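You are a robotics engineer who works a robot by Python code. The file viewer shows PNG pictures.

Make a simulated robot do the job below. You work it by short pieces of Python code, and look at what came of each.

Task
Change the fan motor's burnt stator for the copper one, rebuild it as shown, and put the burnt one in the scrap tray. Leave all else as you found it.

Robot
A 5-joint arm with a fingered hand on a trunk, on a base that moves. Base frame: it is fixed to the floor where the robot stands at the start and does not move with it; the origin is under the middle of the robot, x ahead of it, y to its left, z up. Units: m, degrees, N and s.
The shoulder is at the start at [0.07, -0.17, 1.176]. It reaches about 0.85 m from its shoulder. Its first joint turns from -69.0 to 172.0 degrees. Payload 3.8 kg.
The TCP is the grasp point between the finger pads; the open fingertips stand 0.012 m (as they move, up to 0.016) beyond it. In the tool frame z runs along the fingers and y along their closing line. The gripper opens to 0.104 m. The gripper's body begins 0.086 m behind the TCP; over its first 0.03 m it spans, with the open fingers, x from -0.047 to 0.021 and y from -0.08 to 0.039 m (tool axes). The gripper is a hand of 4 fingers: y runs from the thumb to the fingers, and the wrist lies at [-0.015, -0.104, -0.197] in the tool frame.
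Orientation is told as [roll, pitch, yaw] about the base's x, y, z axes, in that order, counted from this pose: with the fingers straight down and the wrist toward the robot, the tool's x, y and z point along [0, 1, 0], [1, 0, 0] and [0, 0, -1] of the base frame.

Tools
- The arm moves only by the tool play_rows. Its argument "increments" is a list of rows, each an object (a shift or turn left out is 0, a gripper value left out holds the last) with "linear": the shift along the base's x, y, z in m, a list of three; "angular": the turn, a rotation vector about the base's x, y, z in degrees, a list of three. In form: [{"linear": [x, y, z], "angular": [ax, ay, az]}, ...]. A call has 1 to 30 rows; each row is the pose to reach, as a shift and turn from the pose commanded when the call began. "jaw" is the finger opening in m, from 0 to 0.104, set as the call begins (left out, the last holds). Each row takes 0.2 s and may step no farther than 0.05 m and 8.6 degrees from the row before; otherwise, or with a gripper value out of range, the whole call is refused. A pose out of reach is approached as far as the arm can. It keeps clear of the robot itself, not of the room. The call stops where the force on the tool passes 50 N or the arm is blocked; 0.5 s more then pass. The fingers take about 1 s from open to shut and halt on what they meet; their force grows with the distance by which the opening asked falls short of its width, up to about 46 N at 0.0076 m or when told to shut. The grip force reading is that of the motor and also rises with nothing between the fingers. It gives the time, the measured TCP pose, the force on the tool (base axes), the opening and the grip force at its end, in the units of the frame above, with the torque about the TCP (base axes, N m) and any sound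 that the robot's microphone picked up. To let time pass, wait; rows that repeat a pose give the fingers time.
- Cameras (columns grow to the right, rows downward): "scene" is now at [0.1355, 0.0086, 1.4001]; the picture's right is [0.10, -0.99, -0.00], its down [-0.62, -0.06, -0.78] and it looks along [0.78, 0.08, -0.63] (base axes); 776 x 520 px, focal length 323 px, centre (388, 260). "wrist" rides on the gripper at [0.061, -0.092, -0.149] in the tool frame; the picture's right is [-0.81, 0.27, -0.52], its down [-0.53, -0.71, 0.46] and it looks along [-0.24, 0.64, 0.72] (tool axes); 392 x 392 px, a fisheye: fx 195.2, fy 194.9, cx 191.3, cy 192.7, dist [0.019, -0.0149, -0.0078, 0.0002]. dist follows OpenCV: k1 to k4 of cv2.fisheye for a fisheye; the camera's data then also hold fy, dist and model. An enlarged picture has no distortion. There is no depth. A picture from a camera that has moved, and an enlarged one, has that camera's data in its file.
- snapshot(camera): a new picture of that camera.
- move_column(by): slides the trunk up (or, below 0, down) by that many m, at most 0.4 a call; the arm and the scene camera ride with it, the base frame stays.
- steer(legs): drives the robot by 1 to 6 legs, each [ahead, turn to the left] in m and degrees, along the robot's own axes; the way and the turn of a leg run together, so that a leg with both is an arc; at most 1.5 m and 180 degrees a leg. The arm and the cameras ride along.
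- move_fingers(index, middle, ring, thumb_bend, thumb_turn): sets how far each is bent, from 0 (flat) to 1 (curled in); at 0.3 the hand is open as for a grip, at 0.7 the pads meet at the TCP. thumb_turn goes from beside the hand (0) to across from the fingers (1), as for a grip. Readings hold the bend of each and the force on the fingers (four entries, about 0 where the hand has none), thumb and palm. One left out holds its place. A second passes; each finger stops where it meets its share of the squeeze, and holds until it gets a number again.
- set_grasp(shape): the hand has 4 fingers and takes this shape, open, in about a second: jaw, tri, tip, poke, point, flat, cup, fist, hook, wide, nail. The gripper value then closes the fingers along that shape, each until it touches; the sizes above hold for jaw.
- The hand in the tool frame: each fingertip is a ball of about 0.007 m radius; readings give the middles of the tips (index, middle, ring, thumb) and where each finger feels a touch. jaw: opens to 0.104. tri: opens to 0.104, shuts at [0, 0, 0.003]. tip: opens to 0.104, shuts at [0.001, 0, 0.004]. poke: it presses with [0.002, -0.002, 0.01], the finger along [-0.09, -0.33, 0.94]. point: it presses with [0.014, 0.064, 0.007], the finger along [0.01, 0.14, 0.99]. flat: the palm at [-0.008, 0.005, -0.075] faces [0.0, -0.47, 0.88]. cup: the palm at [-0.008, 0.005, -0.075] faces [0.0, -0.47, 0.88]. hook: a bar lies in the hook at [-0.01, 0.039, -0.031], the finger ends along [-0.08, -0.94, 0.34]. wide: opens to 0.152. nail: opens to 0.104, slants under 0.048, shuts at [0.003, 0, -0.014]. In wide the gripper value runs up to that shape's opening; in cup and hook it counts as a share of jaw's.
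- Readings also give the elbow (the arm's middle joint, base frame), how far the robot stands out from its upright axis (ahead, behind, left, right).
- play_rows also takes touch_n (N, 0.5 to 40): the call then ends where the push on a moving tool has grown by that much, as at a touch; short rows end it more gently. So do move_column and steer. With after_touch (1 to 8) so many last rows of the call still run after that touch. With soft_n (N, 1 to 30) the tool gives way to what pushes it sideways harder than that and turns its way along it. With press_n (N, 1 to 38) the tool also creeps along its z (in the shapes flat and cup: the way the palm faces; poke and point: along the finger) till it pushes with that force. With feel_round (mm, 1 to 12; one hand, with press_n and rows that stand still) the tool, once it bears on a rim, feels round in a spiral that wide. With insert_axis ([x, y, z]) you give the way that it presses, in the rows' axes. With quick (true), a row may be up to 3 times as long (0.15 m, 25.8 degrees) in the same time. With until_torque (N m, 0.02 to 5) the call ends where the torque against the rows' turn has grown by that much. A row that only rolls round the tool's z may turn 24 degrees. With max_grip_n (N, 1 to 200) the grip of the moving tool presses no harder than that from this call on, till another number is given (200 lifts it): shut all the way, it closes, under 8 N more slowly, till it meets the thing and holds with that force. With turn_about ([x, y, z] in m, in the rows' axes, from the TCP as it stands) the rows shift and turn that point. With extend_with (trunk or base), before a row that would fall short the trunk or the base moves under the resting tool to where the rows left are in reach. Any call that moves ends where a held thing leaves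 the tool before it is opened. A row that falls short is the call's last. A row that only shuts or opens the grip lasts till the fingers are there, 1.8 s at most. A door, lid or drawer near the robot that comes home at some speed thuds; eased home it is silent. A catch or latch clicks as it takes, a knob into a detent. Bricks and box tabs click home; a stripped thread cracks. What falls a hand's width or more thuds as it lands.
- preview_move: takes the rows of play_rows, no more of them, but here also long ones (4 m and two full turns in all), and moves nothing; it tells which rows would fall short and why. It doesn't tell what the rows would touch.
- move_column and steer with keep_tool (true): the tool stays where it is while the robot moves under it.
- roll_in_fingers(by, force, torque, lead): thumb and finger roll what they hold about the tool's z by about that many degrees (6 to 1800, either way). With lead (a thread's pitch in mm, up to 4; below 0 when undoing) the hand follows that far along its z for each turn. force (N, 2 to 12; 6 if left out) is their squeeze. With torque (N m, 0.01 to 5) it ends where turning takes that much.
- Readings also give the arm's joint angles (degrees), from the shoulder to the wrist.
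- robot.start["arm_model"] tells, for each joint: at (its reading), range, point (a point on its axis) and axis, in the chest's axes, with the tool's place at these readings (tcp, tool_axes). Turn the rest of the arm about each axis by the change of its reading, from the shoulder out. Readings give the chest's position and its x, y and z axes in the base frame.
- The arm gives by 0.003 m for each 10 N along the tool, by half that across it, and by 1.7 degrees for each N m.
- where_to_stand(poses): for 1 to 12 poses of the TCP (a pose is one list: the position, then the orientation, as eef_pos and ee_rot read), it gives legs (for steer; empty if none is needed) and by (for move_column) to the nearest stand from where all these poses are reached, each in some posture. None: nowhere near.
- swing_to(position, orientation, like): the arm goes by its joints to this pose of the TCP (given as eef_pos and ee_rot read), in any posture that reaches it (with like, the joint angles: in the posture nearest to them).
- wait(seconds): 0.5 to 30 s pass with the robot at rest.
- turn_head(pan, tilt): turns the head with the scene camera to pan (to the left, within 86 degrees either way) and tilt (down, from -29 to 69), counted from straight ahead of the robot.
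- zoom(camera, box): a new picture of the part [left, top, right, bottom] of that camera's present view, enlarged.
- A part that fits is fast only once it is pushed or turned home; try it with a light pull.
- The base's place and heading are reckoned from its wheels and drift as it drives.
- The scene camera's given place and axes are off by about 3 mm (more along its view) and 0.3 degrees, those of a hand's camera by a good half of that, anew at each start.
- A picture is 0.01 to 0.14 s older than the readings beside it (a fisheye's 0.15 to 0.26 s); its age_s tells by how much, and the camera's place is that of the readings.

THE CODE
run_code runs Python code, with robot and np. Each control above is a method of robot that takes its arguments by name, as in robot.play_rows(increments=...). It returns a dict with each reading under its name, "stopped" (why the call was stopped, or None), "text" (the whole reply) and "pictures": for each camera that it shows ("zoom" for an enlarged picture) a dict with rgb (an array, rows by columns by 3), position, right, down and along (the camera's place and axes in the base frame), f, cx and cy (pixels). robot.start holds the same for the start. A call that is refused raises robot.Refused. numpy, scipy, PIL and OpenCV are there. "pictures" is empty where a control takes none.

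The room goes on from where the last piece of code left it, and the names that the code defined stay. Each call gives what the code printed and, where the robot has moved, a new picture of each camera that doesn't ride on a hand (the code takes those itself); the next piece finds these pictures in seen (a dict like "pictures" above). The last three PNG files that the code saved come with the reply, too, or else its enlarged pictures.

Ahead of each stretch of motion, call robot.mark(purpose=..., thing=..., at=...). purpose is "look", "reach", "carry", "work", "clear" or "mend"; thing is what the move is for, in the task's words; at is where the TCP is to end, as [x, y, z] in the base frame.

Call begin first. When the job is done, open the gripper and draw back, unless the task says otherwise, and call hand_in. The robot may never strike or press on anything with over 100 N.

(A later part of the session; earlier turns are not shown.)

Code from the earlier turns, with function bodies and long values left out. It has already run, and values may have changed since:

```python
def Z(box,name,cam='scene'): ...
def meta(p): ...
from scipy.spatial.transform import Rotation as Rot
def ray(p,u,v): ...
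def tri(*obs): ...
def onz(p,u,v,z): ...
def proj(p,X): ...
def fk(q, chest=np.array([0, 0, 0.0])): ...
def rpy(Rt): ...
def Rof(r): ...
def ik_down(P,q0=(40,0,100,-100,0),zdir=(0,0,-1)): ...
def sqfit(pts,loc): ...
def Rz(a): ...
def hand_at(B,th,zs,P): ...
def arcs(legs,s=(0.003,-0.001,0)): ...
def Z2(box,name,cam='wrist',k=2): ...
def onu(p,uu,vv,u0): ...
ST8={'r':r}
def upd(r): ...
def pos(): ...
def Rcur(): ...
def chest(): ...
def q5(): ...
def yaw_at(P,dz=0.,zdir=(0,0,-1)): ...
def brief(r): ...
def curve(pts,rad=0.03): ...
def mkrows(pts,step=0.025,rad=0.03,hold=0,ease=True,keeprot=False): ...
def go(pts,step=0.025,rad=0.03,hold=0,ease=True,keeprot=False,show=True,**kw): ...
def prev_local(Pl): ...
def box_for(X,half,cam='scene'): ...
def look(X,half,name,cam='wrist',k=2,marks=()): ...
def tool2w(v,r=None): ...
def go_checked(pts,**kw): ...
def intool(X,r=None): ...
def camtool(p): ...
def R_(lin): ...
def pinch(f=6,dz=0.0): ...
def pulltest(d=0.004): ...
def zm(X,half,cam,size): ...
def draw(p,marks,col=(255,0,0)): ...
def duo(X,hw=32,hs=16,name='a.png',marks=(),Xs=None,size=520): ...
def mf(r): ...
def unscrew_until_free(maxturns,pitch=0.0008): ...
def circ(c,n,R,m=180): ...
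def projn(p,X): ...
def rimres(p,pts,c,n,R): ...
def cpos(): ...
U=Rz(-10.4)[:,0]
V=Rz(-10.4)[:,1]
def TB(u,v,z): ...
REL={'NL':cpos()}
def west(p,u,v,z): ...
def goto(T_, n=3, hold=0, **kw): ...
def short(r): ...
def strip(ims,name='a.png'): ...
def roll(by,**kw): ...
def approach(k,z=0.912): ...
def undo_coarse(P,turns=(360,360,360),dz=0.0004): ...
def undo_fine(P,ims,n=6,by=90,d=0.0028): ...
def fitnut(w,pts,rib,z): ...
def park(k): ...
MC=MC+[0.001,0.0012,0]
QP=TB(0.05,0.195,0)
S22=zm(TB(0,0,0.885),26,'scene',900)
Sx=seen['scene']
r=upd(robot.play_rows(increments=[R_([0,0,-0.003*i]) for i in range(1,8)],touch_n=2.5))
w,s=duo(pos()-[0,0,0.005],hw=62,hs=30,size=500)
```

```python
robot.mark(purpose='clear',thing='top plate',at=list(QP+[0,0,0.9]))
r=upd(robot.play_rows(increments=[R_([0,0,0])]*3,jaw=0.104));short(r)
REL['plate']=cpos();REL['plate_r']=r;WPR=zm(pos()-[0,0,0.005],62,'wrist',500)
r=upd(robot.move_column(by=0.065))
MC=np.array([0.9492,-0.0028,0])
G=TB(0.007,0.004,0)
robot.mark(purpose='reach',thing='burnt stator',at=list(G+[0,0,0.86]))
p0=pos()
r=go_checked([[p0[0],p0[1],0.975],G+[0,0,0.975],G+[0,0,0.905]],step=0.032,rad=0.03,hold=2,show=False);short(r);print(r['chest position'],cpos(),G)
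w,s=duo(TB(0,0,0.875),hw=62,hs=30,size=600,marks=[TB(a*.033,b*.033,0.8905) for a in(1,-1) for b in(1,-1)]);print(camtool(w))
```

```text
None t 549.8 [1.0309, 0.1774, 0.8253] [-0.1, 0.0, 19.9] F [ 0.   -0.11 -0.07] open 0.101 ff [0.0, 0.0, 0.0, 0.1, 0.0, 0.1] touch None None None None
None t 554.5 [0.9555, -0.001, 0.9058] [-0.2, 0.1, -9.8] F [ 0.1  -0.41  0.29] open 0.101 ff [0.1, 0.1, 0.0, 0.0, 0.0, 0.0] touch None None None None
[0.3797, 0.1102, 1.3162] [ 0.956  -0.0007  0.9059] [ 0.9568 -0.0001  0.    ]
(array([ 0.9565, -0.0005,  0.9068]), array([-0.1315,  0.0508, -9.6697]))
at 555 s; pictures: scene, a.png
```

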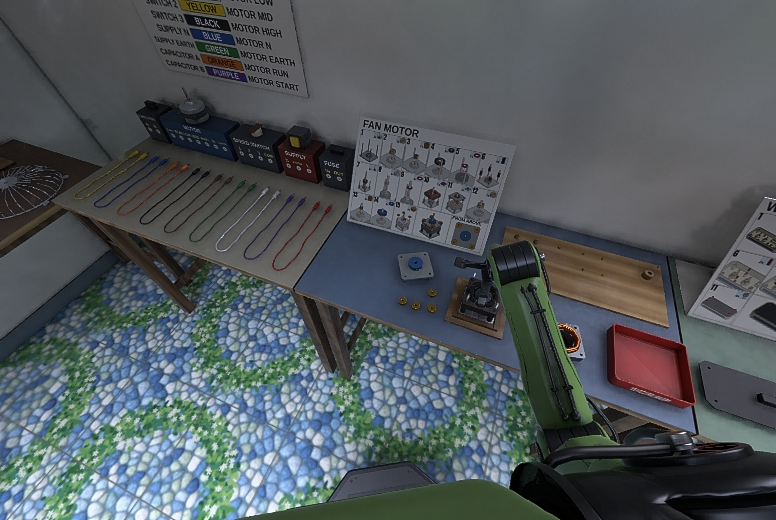

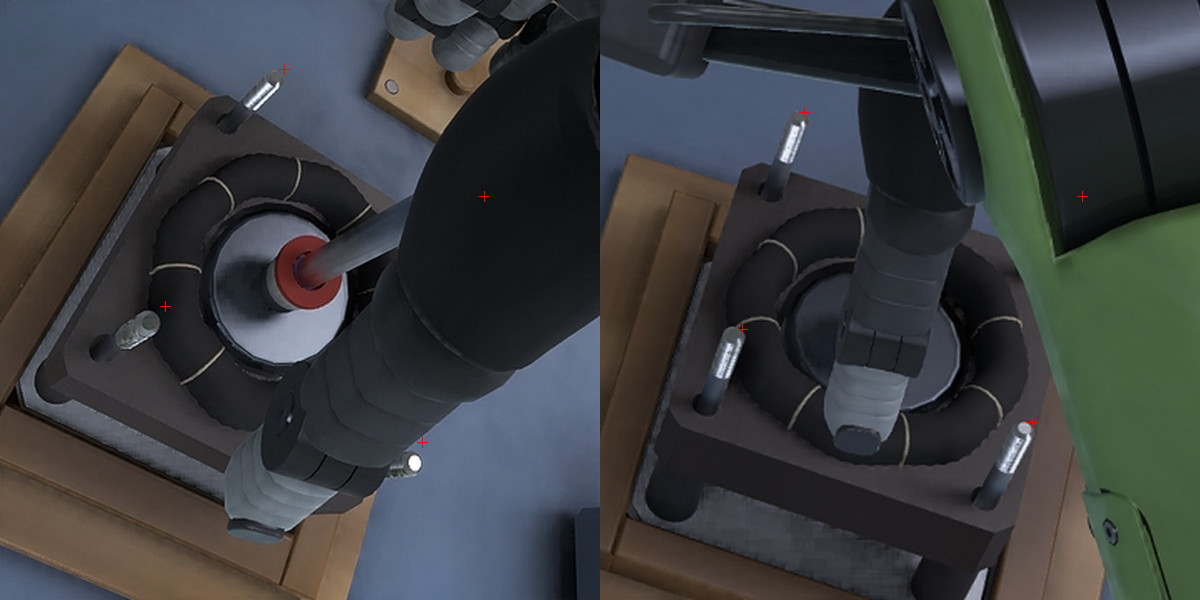

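```python
fit=sqfit([west(w,148,323,0.8905),west(w,276,76,0.8905),west(w,413,463,0.8905)],[(-1,1),(1,1),(-1,-1)]);print(fit)
print(sqfit([onz(s,734,332,0.8905),onz(s,799,116,0.8905),onz(s,1024,428,0.8905)],[(-1,1),(1,1),(-1,-1)]))
a,e=camtool(w);ct=Rof(e).T@(np.array([*fit[0],0.8905])-a);print('centre in tool',ct,ST8['r']['fingertips'])
dy=ct[1]+0.0065
r=upd(robot.play_rows(increments=[R_(Rcur()@[0,dy,0])],jaw=0.104))
r=upd(robot.move_column(by=-0.052,touch_n=2.5));brief(r);print(cpos())
w,s=duo(TB(0,0,0.86),hw=62,hs=30,size=600);print(camtool(w))
```

```text
(array([ 0.9477, -0.002 ]), np.float64(-10.872944927078976), np.float64(0.033441527969081786), array([0.2813, 0.1989, 0.1989]))
(array([ 0.9475, -0.0013]), np.float64(-10.923690719184426), np.float64(0.03295287357895886), array([0.1129, 0.0798, 0.0798]))
centre in tool [-0.003  -0.0084  0.0163] [[0.0062, 0.0569, 0.0031], [-0.0106, 0.0592, 0.0045], [-0.0278, 0.06, -0.0003], [-0.0005, -0.059, 0.0023]]
{'stopped': None, 't': 558.9, 'eef_pos': [0.9546, -0.0021, 0.8542], 'ee_rot': [-0.2, 0.0, -9.8], 'force': [-0.1, -0.2, -0.1], 'wrist_torque': [-0.02, 0.02, -0.03], 'opening': 0.101, 'grasp_force': 0.1, 'finger forces': [0.1, 0.0, 0.0, 0.0, 0.1, 0.0], 'fingertips': [[0.0062, 0.0569, 0.0031], [-0.0106, 0.0592, 0.0045], [-0.0278, 0.06, -0.0003], [-0.0005, -0.059, 0.0023]], 'joint angles': [7.7, 18.9, 0.0, 110.0, 0.0, -85.7, 32.0], 'chest position': [0.3806, 0.1092, 1.2641]}
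[ 0.9548 -0.0024  0.8544]
(array([ 0.955 , -0.0027,  0.8553]), array([-0.2497, -0.0455, -9.7502]))
at 559 s; pictures: scene, a.png
```

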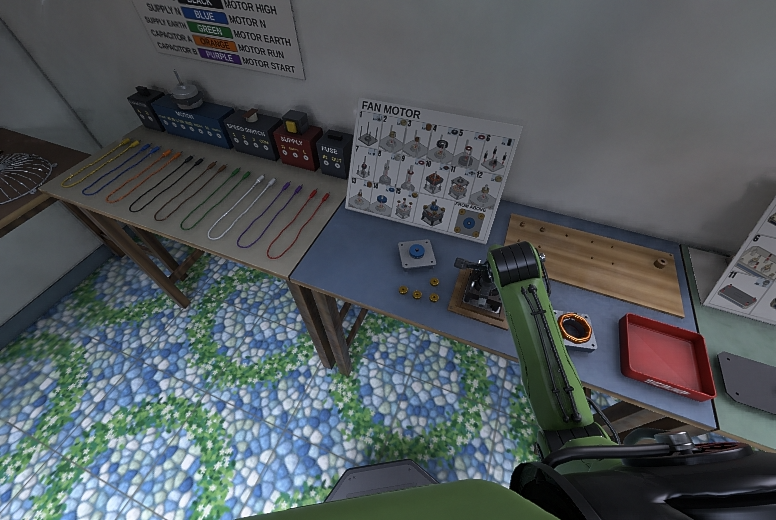

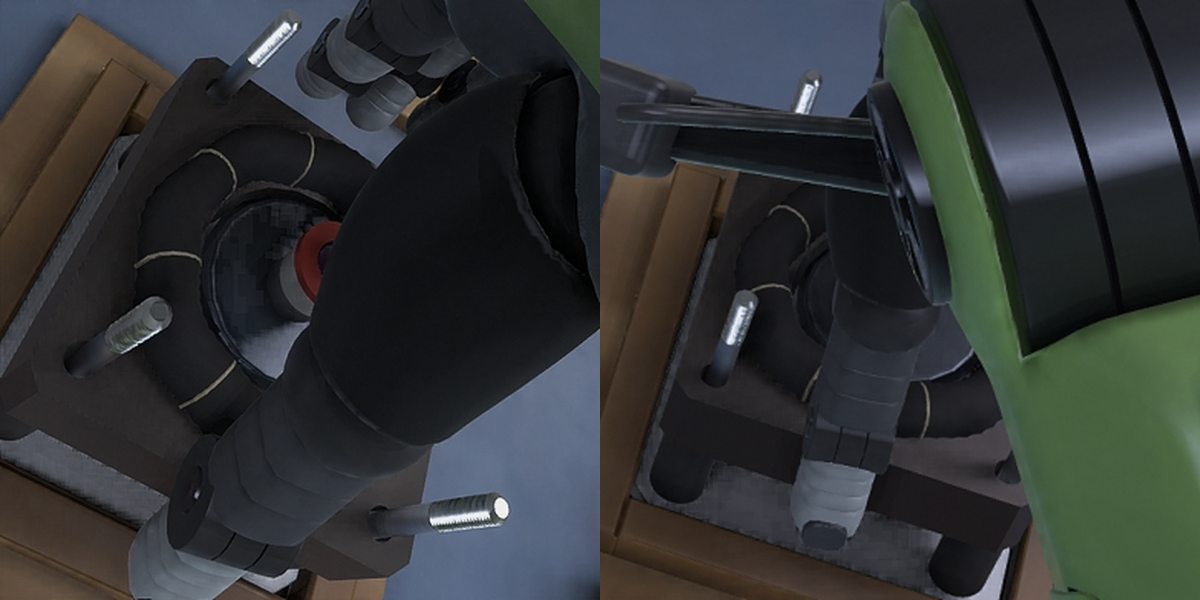

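```python
r=upd(robot.play_rows(increments=[R_(Rcur()@[0,-0.002,-0.002])]*4,jaw=0.0,max_grip_n=20));brief(r)
w,s=duo(TB(0,0,0.86),hw=62,hs=30,size=600);print(camtool(w));WSG,SSG=w,s
```

```text
{'stopped': None, 't': 560.3, 'eef_pos': [0.9522, -0.0005, 0.8555], 'ee_rot': [-0.2, 0.1, -9.7], 'force': [1.1, 0.2, -0.2], 'wrist_torque': [-0.02, 0.01, 0.01], 'opening': 0.0898, 'grasp_force': 0.9, 'finger forces': [0.0, 0.1, 0.0, 0.0, 0.1, 0.0], 'fingertips': [[0.0055, 0.0542, 0.0037], [-0.011, 0.0419, 0.004], [-0.0269, 0.0414, -0.0001], [0.0006, -0.0548, 0.0025]], 'joint angles': [7.6, 18.9, 0.0, 110.6, 0.0, -86.2, 32.0], 'chest position': [0.3806, 0.1092, 1.2642]}
  > mean force: [-0.12, -0.03, 0.14]
  > joints allow a turn about the tool's z of: [0.0, 0.0]
(array([ 0.9528, -0.0019,  0.8578]), array([-0.2765, -0.0538, -9.6356]))
at 561 s; pictures: scene, a.png
```

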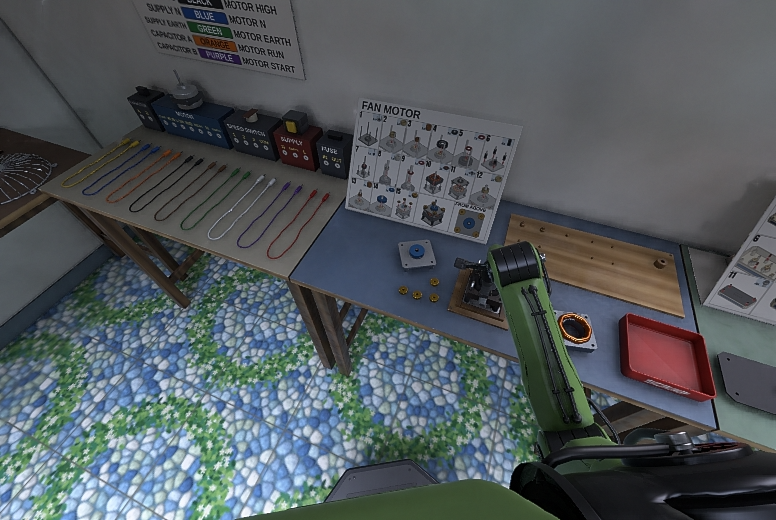

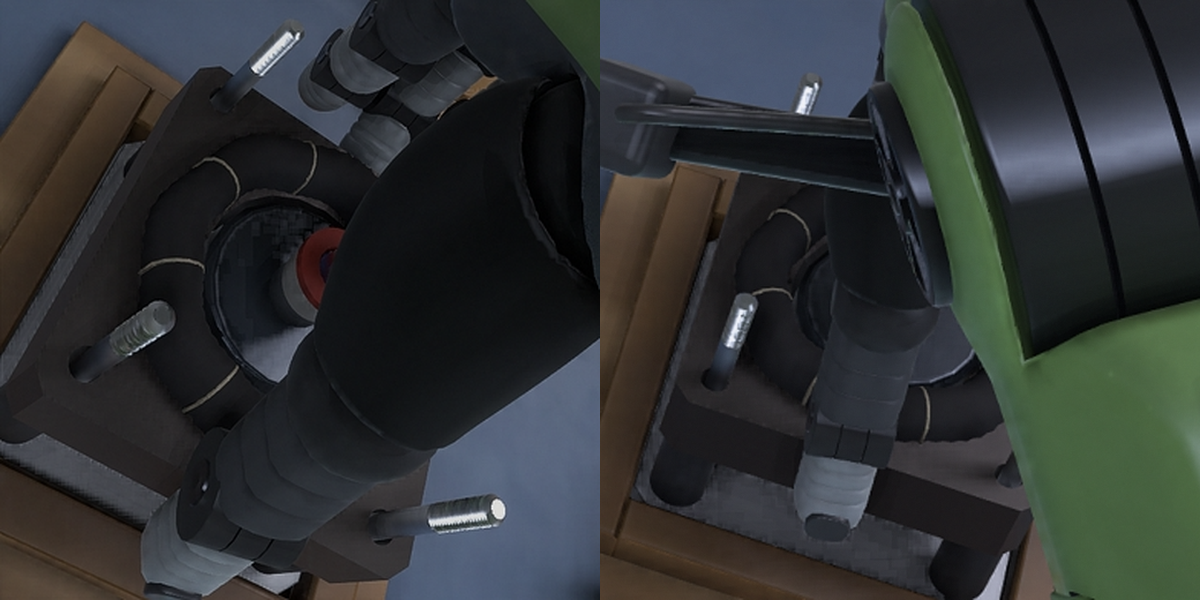

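```python
r=upd(robot.play_rows(increments=[R_([0,0,0])]*4,jaw=0.0));brief(r)
w,s=duo(TB(0,0,0.86),hw=62,hs=30,size=500);print(camtool(w));WSG,SSG=w,s
```

```text
{'stopped': None, 't': 561.8, 'eef_pos': [0.9522, -0.0011, 0.8559], 'ee_rot': [-0.1, 0.0, -9.8], 'force': [1.0, -0.5, -0.7], 'wrist_torque': [-0.01, 0.0, -0.01], 'opening': 0.0798, 'grasp_force': 18.7, 'finger forces': [1.2, 0.3, 0.2, 0.1, 1.3, 0.0], 'fingertips': [[0.0056, 0.0384, 0.004], [-0.0109, 0.0407, 0.0028], [-0.0279, 0.0415, 0.0004], [0.0, -0.0541, 0.0036]], 'joint angles': [7.5, 19.0, 0.0, 110.7, 0.0, -86.2, 32.1], 'chest position': [0.3806, 0.1092, 1.2642]}
  > mean force: [1.09, -0.45, 0.91]
  > touch: [[0.0062, 0.0356, 0.0042], [-0.0105, 0.0354, 0.003], -, [0.0012, -0.0467, -0.0015]]
  > joints allow a turn about the tool's z of: [0.0, 0.0]
(array([ 0.9528, -0.0028,  0.8568]), array([-0.137 , -0.0141, -9.7433]))
at 562 s; pictures: scene, a.png
```

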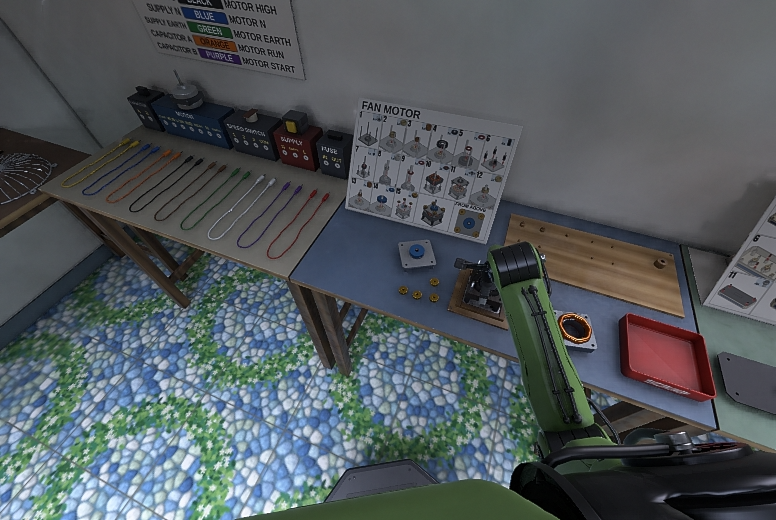

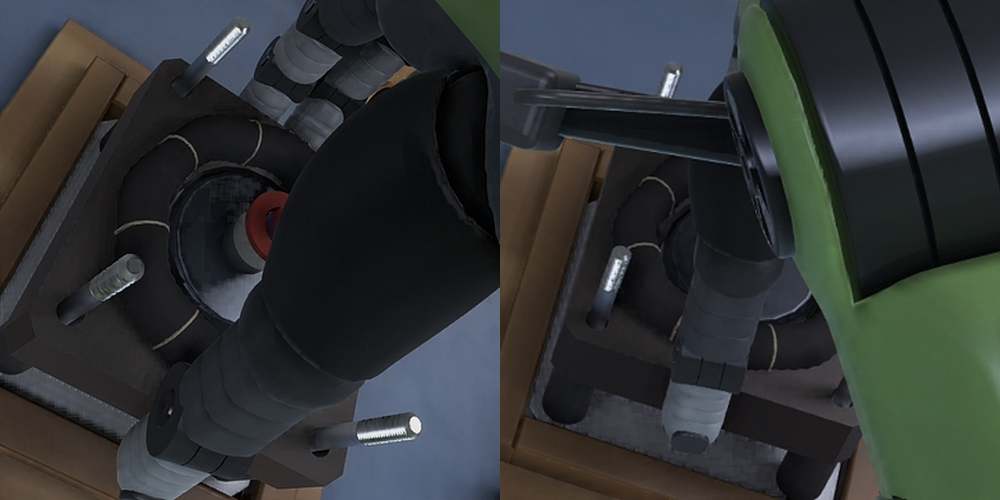

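```python
r=upd(robot.wait(seconds=0.8));brief(r);print(r['bend'])
```

```text
{'stopped': None, 't': 562.6, 'eef_pos': [0.9518, -0.0029, 0.8576], 'ee_rot': [-0.2, -0.6, -9.7], 'force': [-0.1, 0.6, 2.9], 'wrist_torque': [-0.04, 0.04, 0.04], 'opening': 0.0751, 'grasp_force': 19.9, 'finger forces': [8.4, 3.1, 1.0, 0.0, 14.8, 0.0], 'fingertips': [[0.0068, 0.0361, 0.004], [-0.0103, 0.0379, 0.0041], [-0.0283, 0.0365, -0.0006], [0.0009, -0.0484, 0.0043]], 'joint angles': [7.2, 19.3, 0.0, 111.1, 0.0, -85.8, 32.1], 'chest position': [0.3802, 0.1092, 1.2642]}
  > mean force: [0.08, -0.22, 2.06]
  > touch: [[0.0056, 0.0361, 0.0042], [-0.0105, 0.036, 0.0037], [-0.0276, 0.0348, 0.0011], [0.0006, -0.0455, 0.0016]]
[0.47, 0.47, 0.47, 0.36, 0.98]
at 563 s; pictures: scene
```

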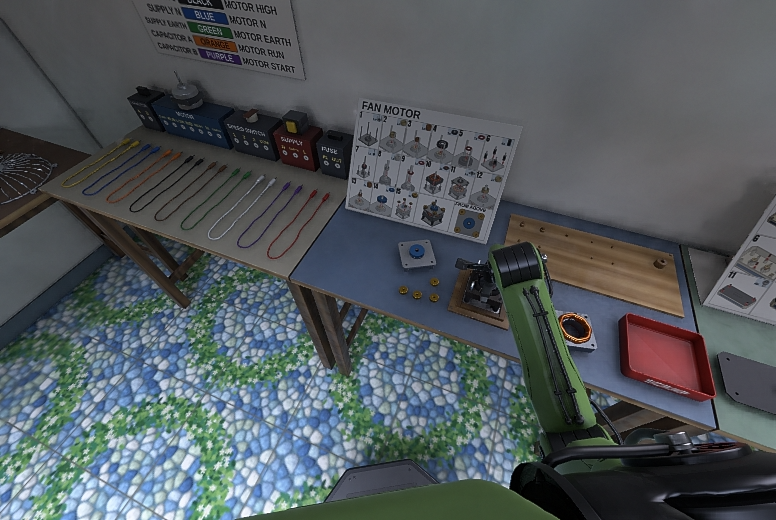

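```python
TRAY=onz(seen['scene'],668,358,0.802);print(TRAY)
robot.mark(purpose='carry',thing='burnt stator',at=[TRAY[0],TRAY[1],0.825])
r=upd(robot.move_column(by=0.03,touch_n=12));short(r);print(r['wrist_torque'])
w,s=duo(TB(0,0,0.87),hw=62,hs=30,size=500)
```

```text
[ 0.8693 -0.3904  0.802 ]
the force on the tool changed by as much as was asked; the commanded pose is now the measured one t 564.3 [0.9515, -0.0036, 0.869] [-0.4, -1.2, -9.6] F [-0.4 -5.2 18.4] open 0.0714 ff [0.0, 0.0, 1.0, 0.0, 0.0, 0.0] touch [None, None, [-0.0319, 0.0296, 0.0003], None] None None None
[0.07, 0.45, -0.01]
at 564 s; pictures: scene, a.png
```

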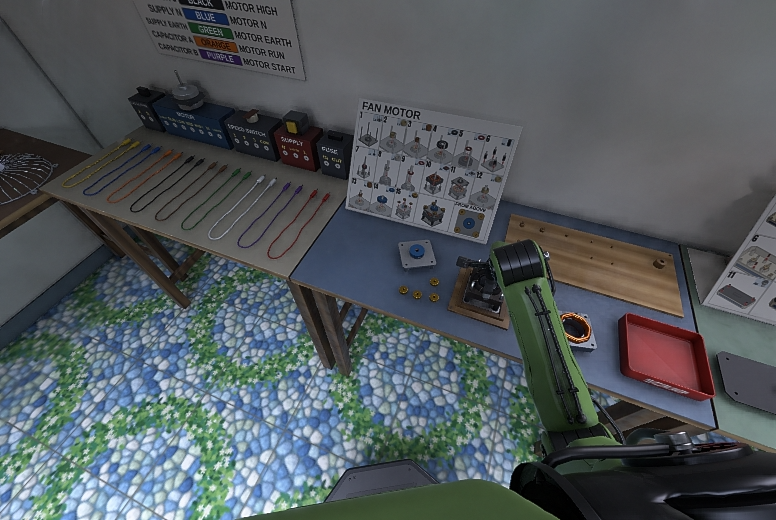

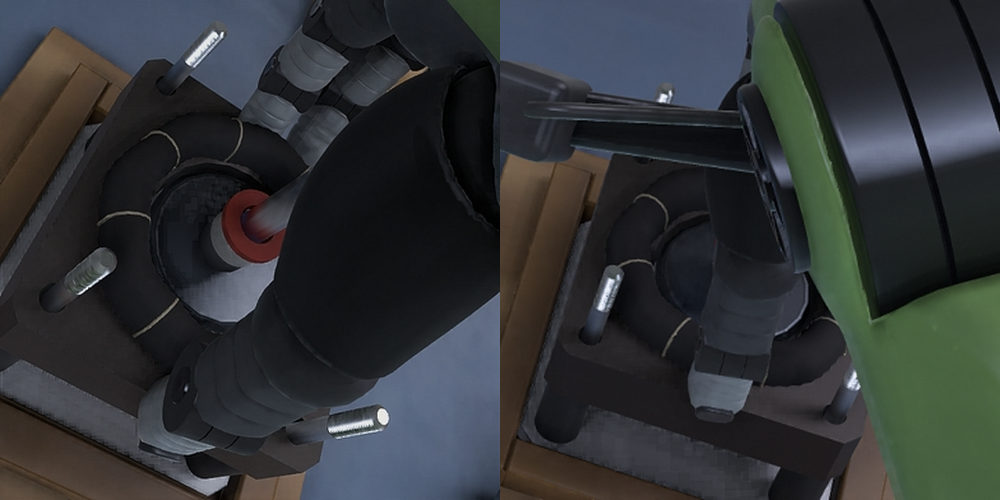

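```python
r=upd(robot.wait(seconds=0.5));brief(r);print(r['bend'])
w,s=duo(TB(0,0,0.86),hw=62,hs=27,size=700)
```

```text
{'stopped': None, 't': 564.8, 'eef_pos': [0.9521, -0.0027, 0.869], 'ee_rot': [-0.3, -0.7, -9.7], 'force': [0.5, -6.0, 18.5], 'wrist_torque': [-0.03, 0.29, -0.07], 'opening': 0.0676, 'grasp_force': 19.9, 'finger forces': [0.0, 0.0, 1.0, 0.0, 0.1, 0.1], 'fingertips': [[0.0054, 0.0353, 0.0041], [-0.0119, 0.034, 0.0027], [-0.0272, 0.0286, 0.001], [-0.0042, -0.0449, 0.0029]], 'joint angles': [8.3, 19.3, 0.0, 111.8, 0.0, -87.6, 31.7], 'chest position': [0.3758, 0.1092, 1.2646]}
  > mean force: [0.2, -5.86, 19.28]
  > touch: [-, -, [-0.0334, 0.0278, -0.0009], -]
[0.48, 0.49, 0.54, 0.41, 1.0]
at 565 s; pictures: scene, a.png
```

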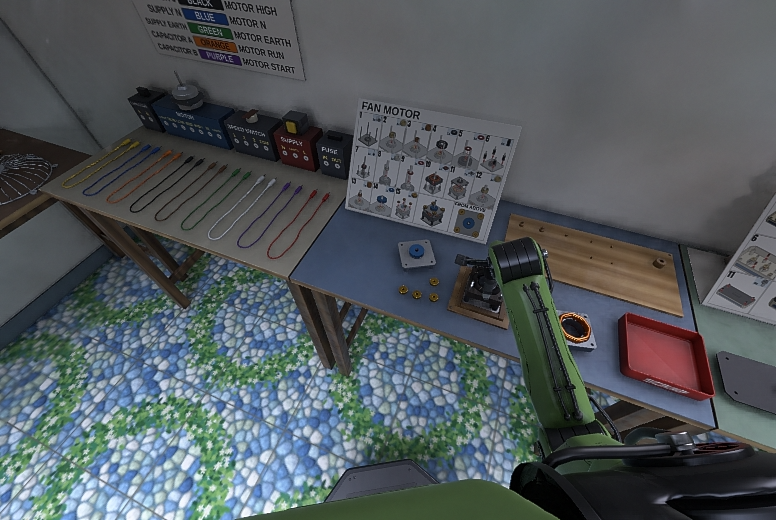

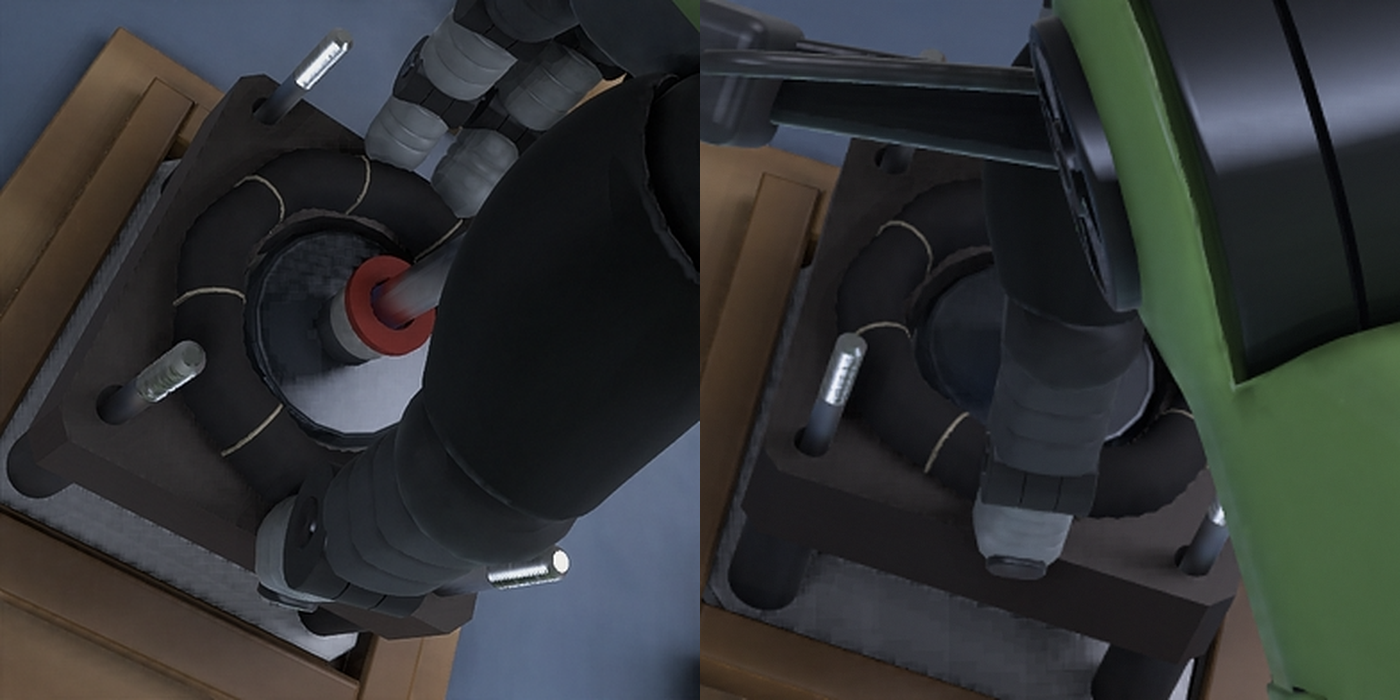

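```python
robot.mark(purpose='mend',thing='burnt stator',at=list(G+[0,0,0.85]))
r=upd(robot.play_rows(increments=[R_([0,0,z]) for z in(0.003,0.006,0.008,0.008,0.008,0.008)],jaw=0.104,max_grip_n=10));short(r);print(cpos(),r['chest position'])
w,s=duo(TB(0,0,0.87),hw=62,hs=27,size=600);print(camtool(w))
```

```text
None t 566.1 [0.953, -0.0041, 0.8671] [-0.6, -0.7, -9.8] F [ 0.07 -0.12  0.08] open 0.0969 ff [0.1, 0.0, 0.1, 0.0, 0.0, 0.0] touch None None None None
[ 0.9531 -0.0048  0.8675] [0.3798, 0.1098, 1.2645]
(array([ 0.9531, -0.0054,  0.8687]), array([-0.6174, -0.7363, -9.7096]))
at 570 s; pictures: scene, a.png
```

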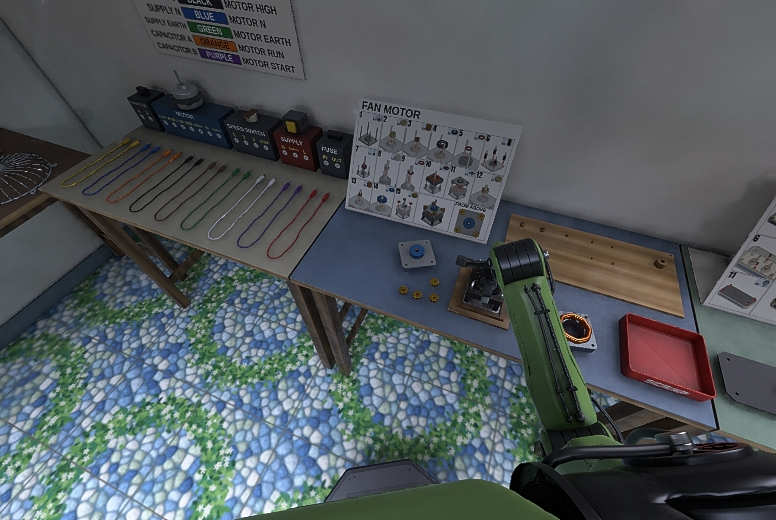

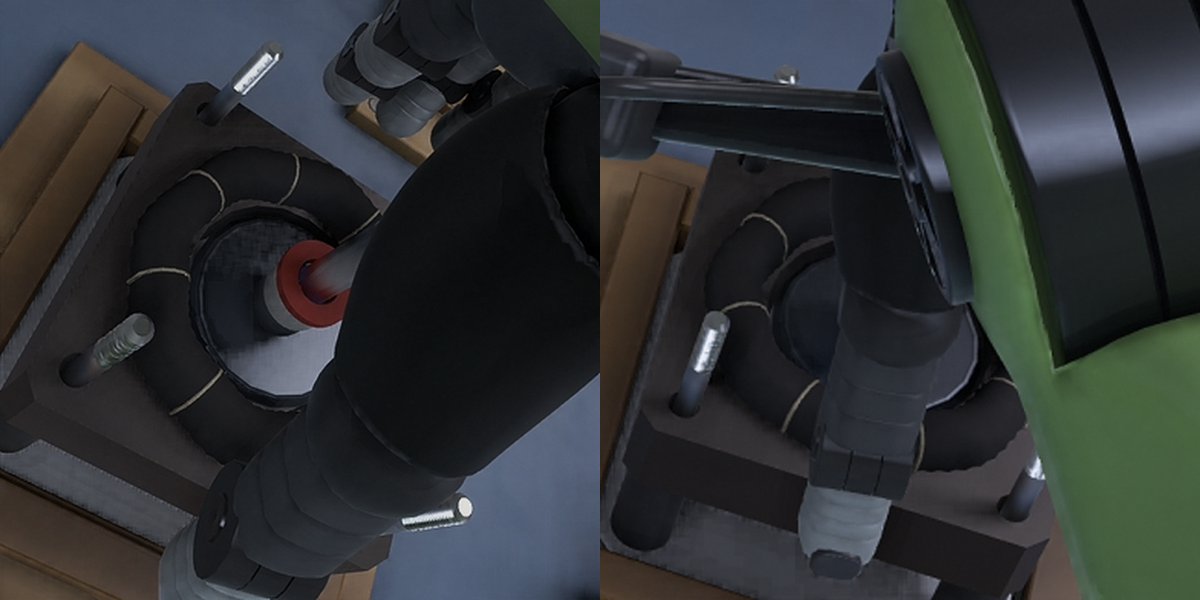

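```python
MC=np.array([0.9480,-0.002,0])
def level_to(T_,n=3,hold=0,yaw=None,**kw):
    p0=cpos();d=np.array(T_)-p0;e,q,err=yaw_at(T_)
    if yaw is not None: e[2]=yaw
    rv=Rot.from_matrix(Rof(e)@Rcur().T).as_rotvec(degrees=True)
    rows=[{'linear':[float(x) for x in d*t],'angular':[float(x) for x in rv*t]} for t in np.arange(1,n+1)/n]
    return upd(robot.play_rows(increments=rows+[rows[-1]]*hold,**kw))
G=TB(0.004,0.004,0)
r=level_to(G+[0,0,0.866],n=2);short(r)
r=upd(robot.move_column(by=float(0.8495-cpos()[2]),touch_n=2.5));short(r);print(cpos())
r=upd(robot.play_rows(increments=[R_([0,0,0])]*2,jaw=0.0,max_grip_n=10));short(r)
r=upd(robot.wait(seconds=0.6));brief(r)
w,s=duo(TB(0,0,0.86),hw=62,hs=27,size=600);print(camtool(w))
```

```text
None t 572.8 [0.9526, 0.0022, 0.8646] [-0.1, 0.1, -9.7] F [-0.1  0.  -0.5] open 0.0969 ff [0.1, 0.1, 0.1, 0.0, 0.1, 0.0] touch None None None None
None t 575.3 [0.9529, 0.0027, 0.8509] [0.0, 0.0, -9.7] F [0.5 0.  1.5] open 0.0969 ff [0.0, 0.0, 0.0, 0.1, 0.1, 1.6] touch None None None None
[0.9536 0.0024 0.8503]
None t 578.1 [0.9534, 0.0047, 0.8527] [0.0, 0.0, -9.7] F [-0.75 -0.27  1.82] open 0.0712 ff [0.1, 0.0, 0.1, 0.0, 0.0, 0.1] touch None None None None
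{'stopped': None, 't': 578.7, 'eef_pos': [0.9534, 0.0043, 0.853], 'ee_rot': [-0.1, -0.2, -9.6], 'force': [1.0, -1.0, 6.0], 'wrist_torque': [-0.04, 0.02, 0.07], 'opening': 0.0724, 'grasp_force': 5.8, 'finger forces': [0.0, 0.0, 0.1, 0.1, 0.0, 0.5], 'fingertips': [[0.0056, 0.0407, 0.0048], [-0.0112, 0.0397, 0.0041], [-0.0287, 0.0377, 0.0009], [0.0009, -0.0508, 0.0017]], 'joint angles': [8.7, 18.7, 0.0, 111.9, 0.0, -88.3, 31.5], 'chest position': [0.3787, 0.1091, 1.2477]}
  > mean force: [1.84, -0.9, 6.75]
(array([0.954 , 0.0018, 0.8548]), array([-0.0817, -0.2113, -9.5042]))
at 579 s; pictures: scene, a.png
```

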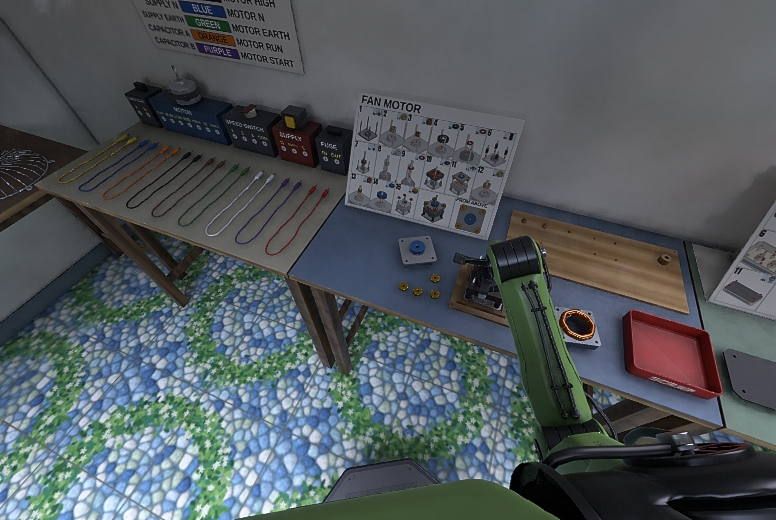

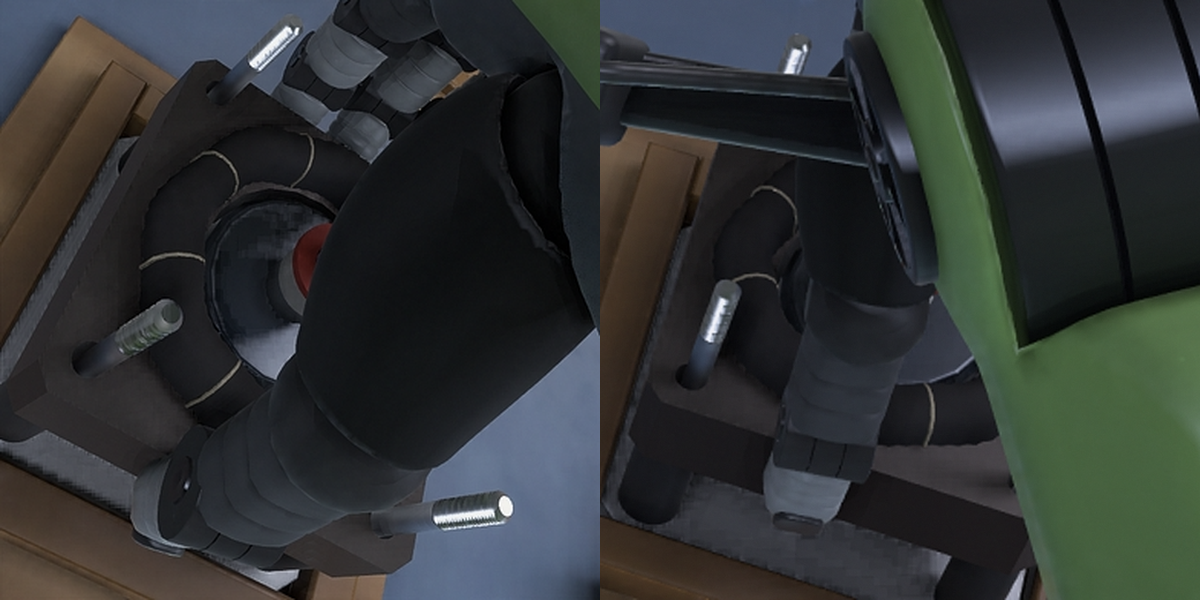

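```python
robot.mark(purpose='carry',thing='burnt stator',at=[TRAY[0],TRAY[1],0.825])
for i in range(2):
    r=upd(robot.play_rows(increments=[R_([0,0,z]) for z in(0.002,0.004,0.004,0.004,0.004)]));short(r);print(r['grasp_force'],r['fingertips'],r['wrist_torque'])
w,s=duo(TB(0,0,0.86),hw=62,hs=27,size=600);print(camtool(w))
```

```text
None t 579.8 [0.953, 0.0004, 0.8562] [-0.2, -0.4, -9.9] F [-0.75 -0.26  1.49] open 0.0715 ff [1.8, 0.7, 0.2, 0.1, 7.7, 0.0] touch [[0.006, 0.0373, 0.004], [-0.0107, 0.0359, 0.0043], None, [-0.0003, -0.045, 0.0032]] None None None
10.6 [[0.0061, 0.0386, 0.0041], [-0.0111, 0.04, 0.0044], [-0.0289, 0.0406, 0.0003], [-0.0004, -0.0474, 0.0029]] [-0.02, 0.09, 0.05]
None t 581.4 [0.9528, 0.0056, 0.8675] [0.2, -0.3, -10.3] F [-0.85 -0.02  7.89] open 0.0633 ff [0.1, 0.0, 0.0, 0.0, 0.0, 0.0] touch None None None None
10.3 [[0.0066, 0.036, 0.0037], [-0.0111, 0.0393, 0.0037], [-0.0274, 0.0364, -0.0006], [0.0008, -0.0385, 0.0031]] [0.2, 0.75, -0.01]
(array([0.9541, 0.0051, 0.8708]), array([  0.3597,  -0.4315, -10.0594]))
at 584 s; pictures: scene, a.png
```

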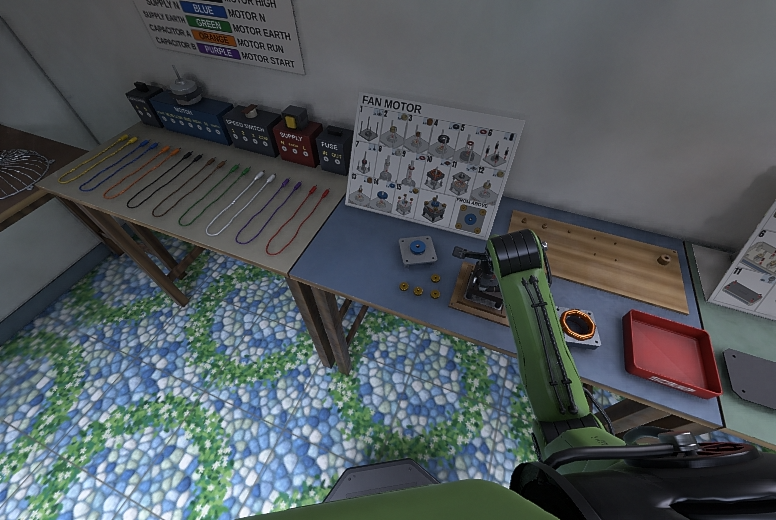

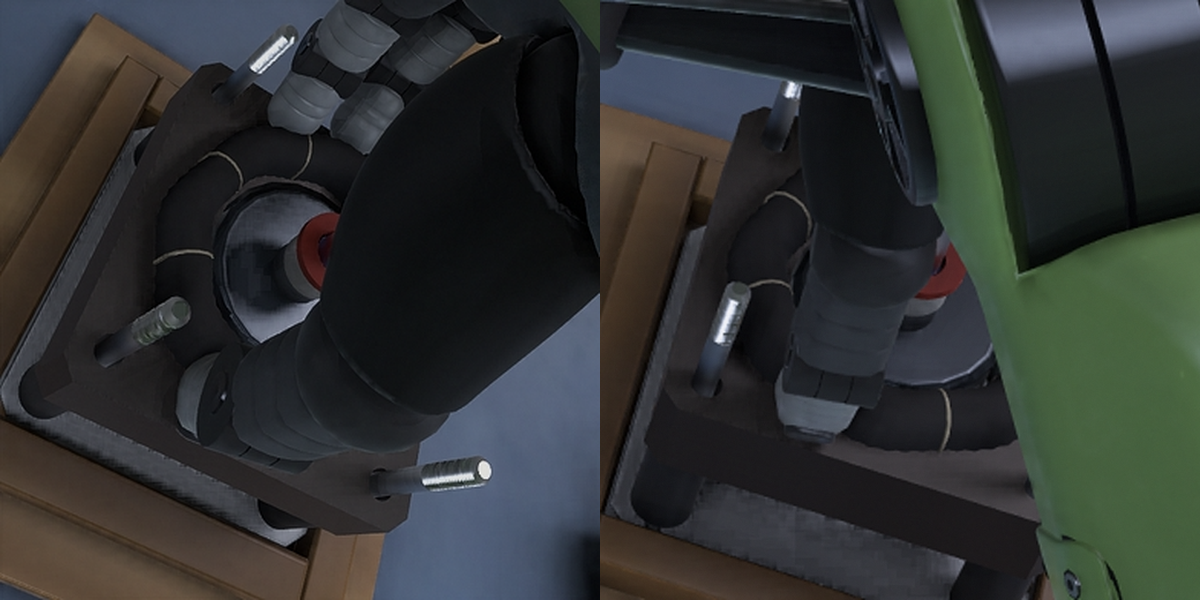

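```python
robot.mark(purpose='mend',thing='burnt stator',at=list(G+[0,0,0.853]))
r=upd(robot.play_rows(increments=[R_([0,0,z]) for z in(0.002,0.004,0.004,0.004,0.004,0.004)],jaw=0.104,max_grip_n=6));short(r)
G=TB(0.002,0.005,0)
r=level_to(G+[0,0,0.866],n=2,hold=1);short(r)
r=upd(robot.move_column(by=float(0.8535-cpos()[2]),touch_n=2.5));short(r);print(cpos())
r=upd(robot.play_rows(increments=[R_([0,0,0])]*2,jaw=0.0,max_grip_n=6));short(r)
def diag(r): print(r['t'],r['eef_pos'],'F',mf(r),'T',r['wrist_torque'],'op',r['opening'],'gf',r['grasp_force'],r['finger forces'],'tips y',[t[1] for t in r['fingertips']],'touch',[None if t is None else t[1:] for t in r.get('touch',[])])
diag(r)
r=upd(robot.wait(seconds=0.6));diag(r)
w,s=duo(TB(0,0,0.86),hw=62,hs=27,size=600);print(camtool(w))
```

```text
None t 585.9 [0.953, 0.0022, 0.8615] [0.0, 0.0, -10.5] F [-0.16  0.01  0.14] open 0.0981 ff [0.0, 0.0, 0.1, 0.0, 0.0, 0.0] touch None None None None
None t 587.7 [0.9511, 0.0029, 0.8668] [0.0, -0.1, -10.5] F [ 0.4 -0.1  1. ] open 0.0981 ff [0.0, 0.0, 0.1, 0.0, 0.1, 0.0] touch None None None None
None t 589.9 [0.9497, 0.003, 0.8537] [0.0, -0.1, -10.5] F [ 1.  -0.2  1.4] open 0.0981 ff [0.1, 0.0, 0.1, 0.0, 0.1, 1.9] touch None None None None
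[0.9501 0.003  0.8544]
None t 593.1 [0.9493, 0.0036, 0.854] [0.0, -0.2, -10.3] F [-0.33 -0.34  1.41] open 0.0765 ff [0.3, 0.2, 0.0, 0.1, 3.5, 0.2] touch [[0.0056, 0.0396, 0.0033], None, None, [0.0006, -0.0419, 0.0029]] None None None
593.1 [0.9493, 0.0036, 0.854] F [-0.33 -0.34  1.41] T [0.0, -0.08, 0.0] op 0.0765 gf 6.2 [0.3, 0.2, 0.0, 0.1, 3.5, 0.2] tips y [0.0428, 0.0442, 0.0442, -0.0448] touch [[0.0396, 0.0033], None, None, [-0.0419, 0.0029]]
593.7 [0.9491, 0.0032, 0.8536] F [-0.66 -0.19  1.98] T [-0.04, -0.11, 0.01] op 0.0767 gf 5.9 [0.3, 0.2, 0.1, 0.0, 2.7, 0.4] tips y [0.0439, 0.0452, 0.0447, -0.0454] touch [[0.0402, 0.0044], None, None, [-0.0417, 0.0035]]
(array([0.9506, 0.0019, 0.8535]), array([  0.0711,  -0.2209, -10.1687]))
at 594 s; pictures: scene, a.png
```

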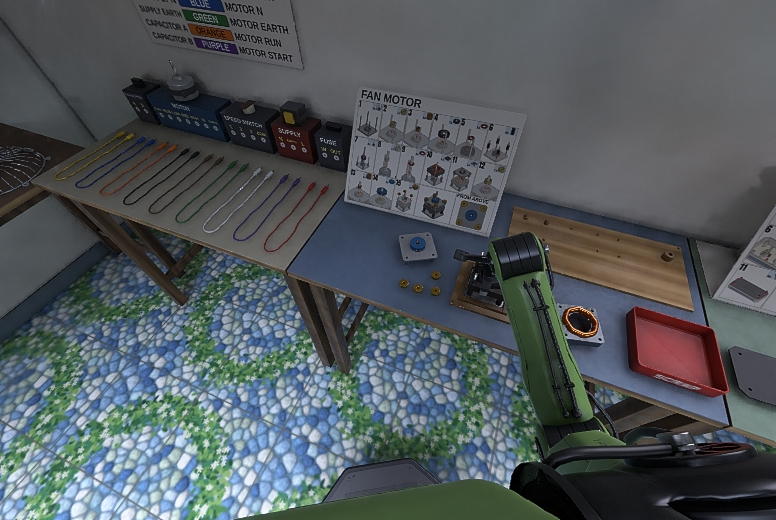

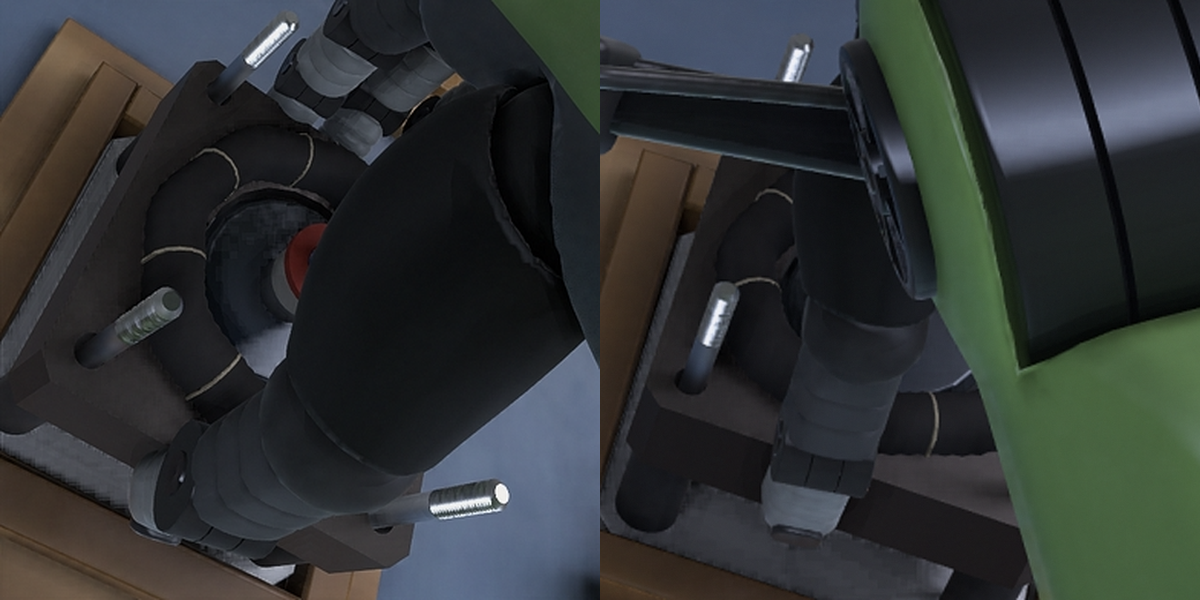

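```python
robot.mark(purpose='carry',thing='burnt stator',at=[TRAY[0],TRAY[1],0.825])
ims=[]
for i in range(4):
    r=upd(robot.play_rows(increments=[R_([0,0,0.0015])]*3));diag(r)
    ims.append(zm(TB(-0.04,0.01,0.852),12,'scene',350)['rgb'])
    if mf(r)[2]>3.5: break
strip(ims)
```

```text
594.8 [0.9501, 0.0028, 0.8537] F [-0.03 -0.15  0.81] T [0.0, 0.03, 0.02] op 0.0748 gf 5.6 [0.2, 0.2, 0.3, 0.1, 3.7, 0.3] tips y [0.0439, 0.0425, 0.043, -0.0447] touch [None, None, None, [-0.0425, 0.0026]]
595.6 [0.9498, 0.0022, 0.8562] F [-0.61 -0.4   1.84] T [0.02, 0.06, 0.04] op 0.0744 gf 6.4 [0.2, 0.3, 0.2, 0.0, 3.5, 0.3] tips y [0.0439, 0.0425, 0.043, -0.0447] touch [None, [0.0401, 0.0041], None, [-0.0423, 0.0023]]
596.6 [0.9506, 0.0031, 0.857] F [-0.19 -0.15  1.42] T [-0.09, -0.2, 0.02] op 0.0746 gf 5.6 [0.0, 0.1, 0.0, 0.0, 0.0, 0.2] tips y [0.0439, 0.0425, 0.043, -0.0447] touch []
597.6 [0.9492, 0.003, 0.8594] F [-0.2  -0.26  2.34] T [-0.11, -0.07, 0.01] op 0.0752 gf 5.5 [0.1, 0.0, 0.1, 0.0, 0.0, 0.0] tips y [0.0439, 0.0442, 0.0429, -0.0447] touch []
at 599 s; pictures: scene, a.png
```

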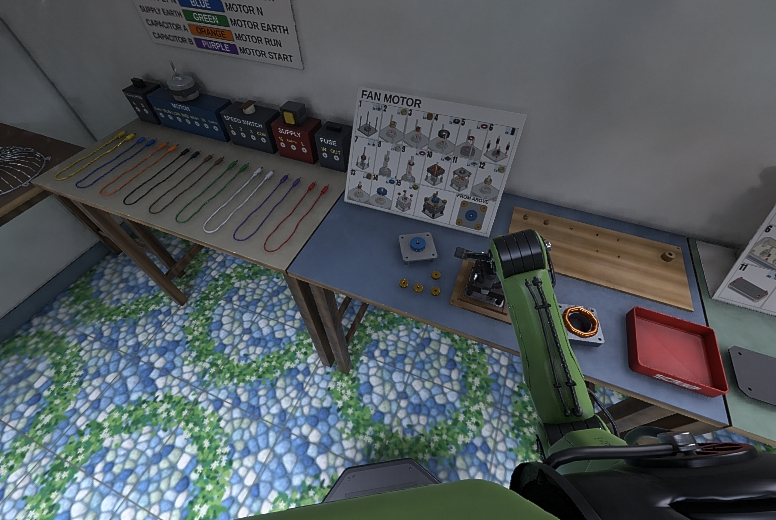

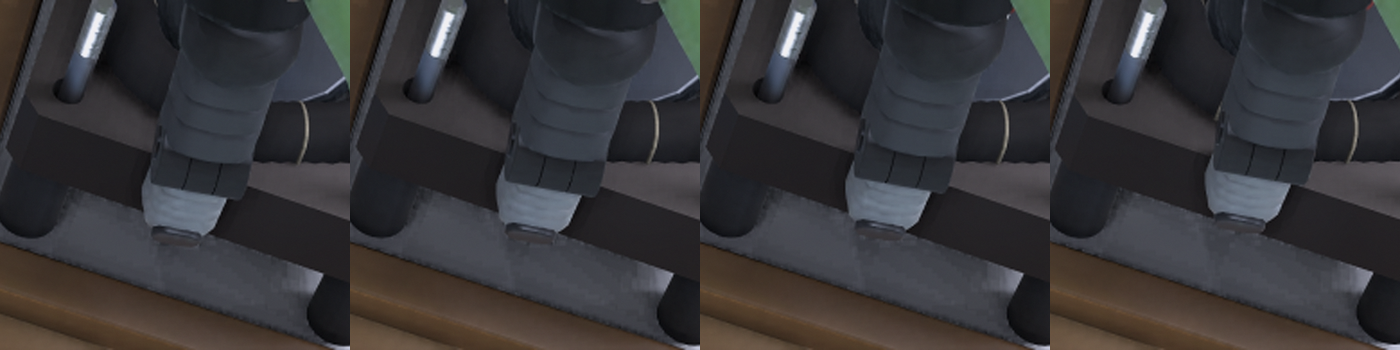

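```python
for dt in (0.5,0.51,0.52,0.53):
    r=upd(robot.wait(seconds=dt));print(r['force'],end=' ');diag(r)
a=zm(tool2w([0,0.04,0]),16,'wrist',600);b=zm(tool2w([0,-0.045,-0.002]),20,'wrist',600)
strip([np.clip(a['rgb']*1.8,0,255).astype(np.uint8),np.clip(b['rgb']*1.8,0,255).astype(np.uint8)])
```

```text
[-1.2, -0.3, 3.8] 603.2 [0.9489, 0.0026, 0.8597] F [-0.55 -0.4   3.63] T [-0.11, -0.09, 0.02] op 0.0753 gf 6.1 [0.1, 0.0, 0.0, 0.0, 0.0, 0.0] tips y [0.0439, 0.0442, 0.0429, -0.0467] touch []
[-1.9, 1.2, 2.9] 604.1 [0.9489, 0.0026, 0.8598] F [-0.93 -0.5   4.23] T [-0.01, 0.06, 0.03] op 0.0753 gf 6.5 [0.2, 0.2, 0.2, 0.0, 3.5, 0.0] tips y [0.0439, 0.0442, 0.0429, -0.0467] touch [None, None, None, [-0.0422, 0.0023]]
[-0.5, -0.6, 5.4] 605.0 [0.9489, 0.0026, 0.8598] F [-1.5  -0.38  4.48] T [-0.22, -0.27, -0.01] op 0.0753 gf 6.0 [0.3, 0.3, 0.1, 0.0, 3.2, 0.0] tips y [0.0439, 0.0442, 0.0429, -0.0467] touch [None, None, None, [-0.0414, 0.0036]]
[-1.0, 0.8, 3.9] 605.9 [0.949, 0.0026, 0.8598] F [-0.74 -0.79  4.42] T [-0.13, -0.06, 0.03] op 0.0758 gf 5.9 [0.0, 0.0, 0.0, 0.0, 0.0, 0.1] tips y [0.0439, 0.0442, 0.0429, -0.0467] touch []
at 608 s; pictures: scene, a.png
```

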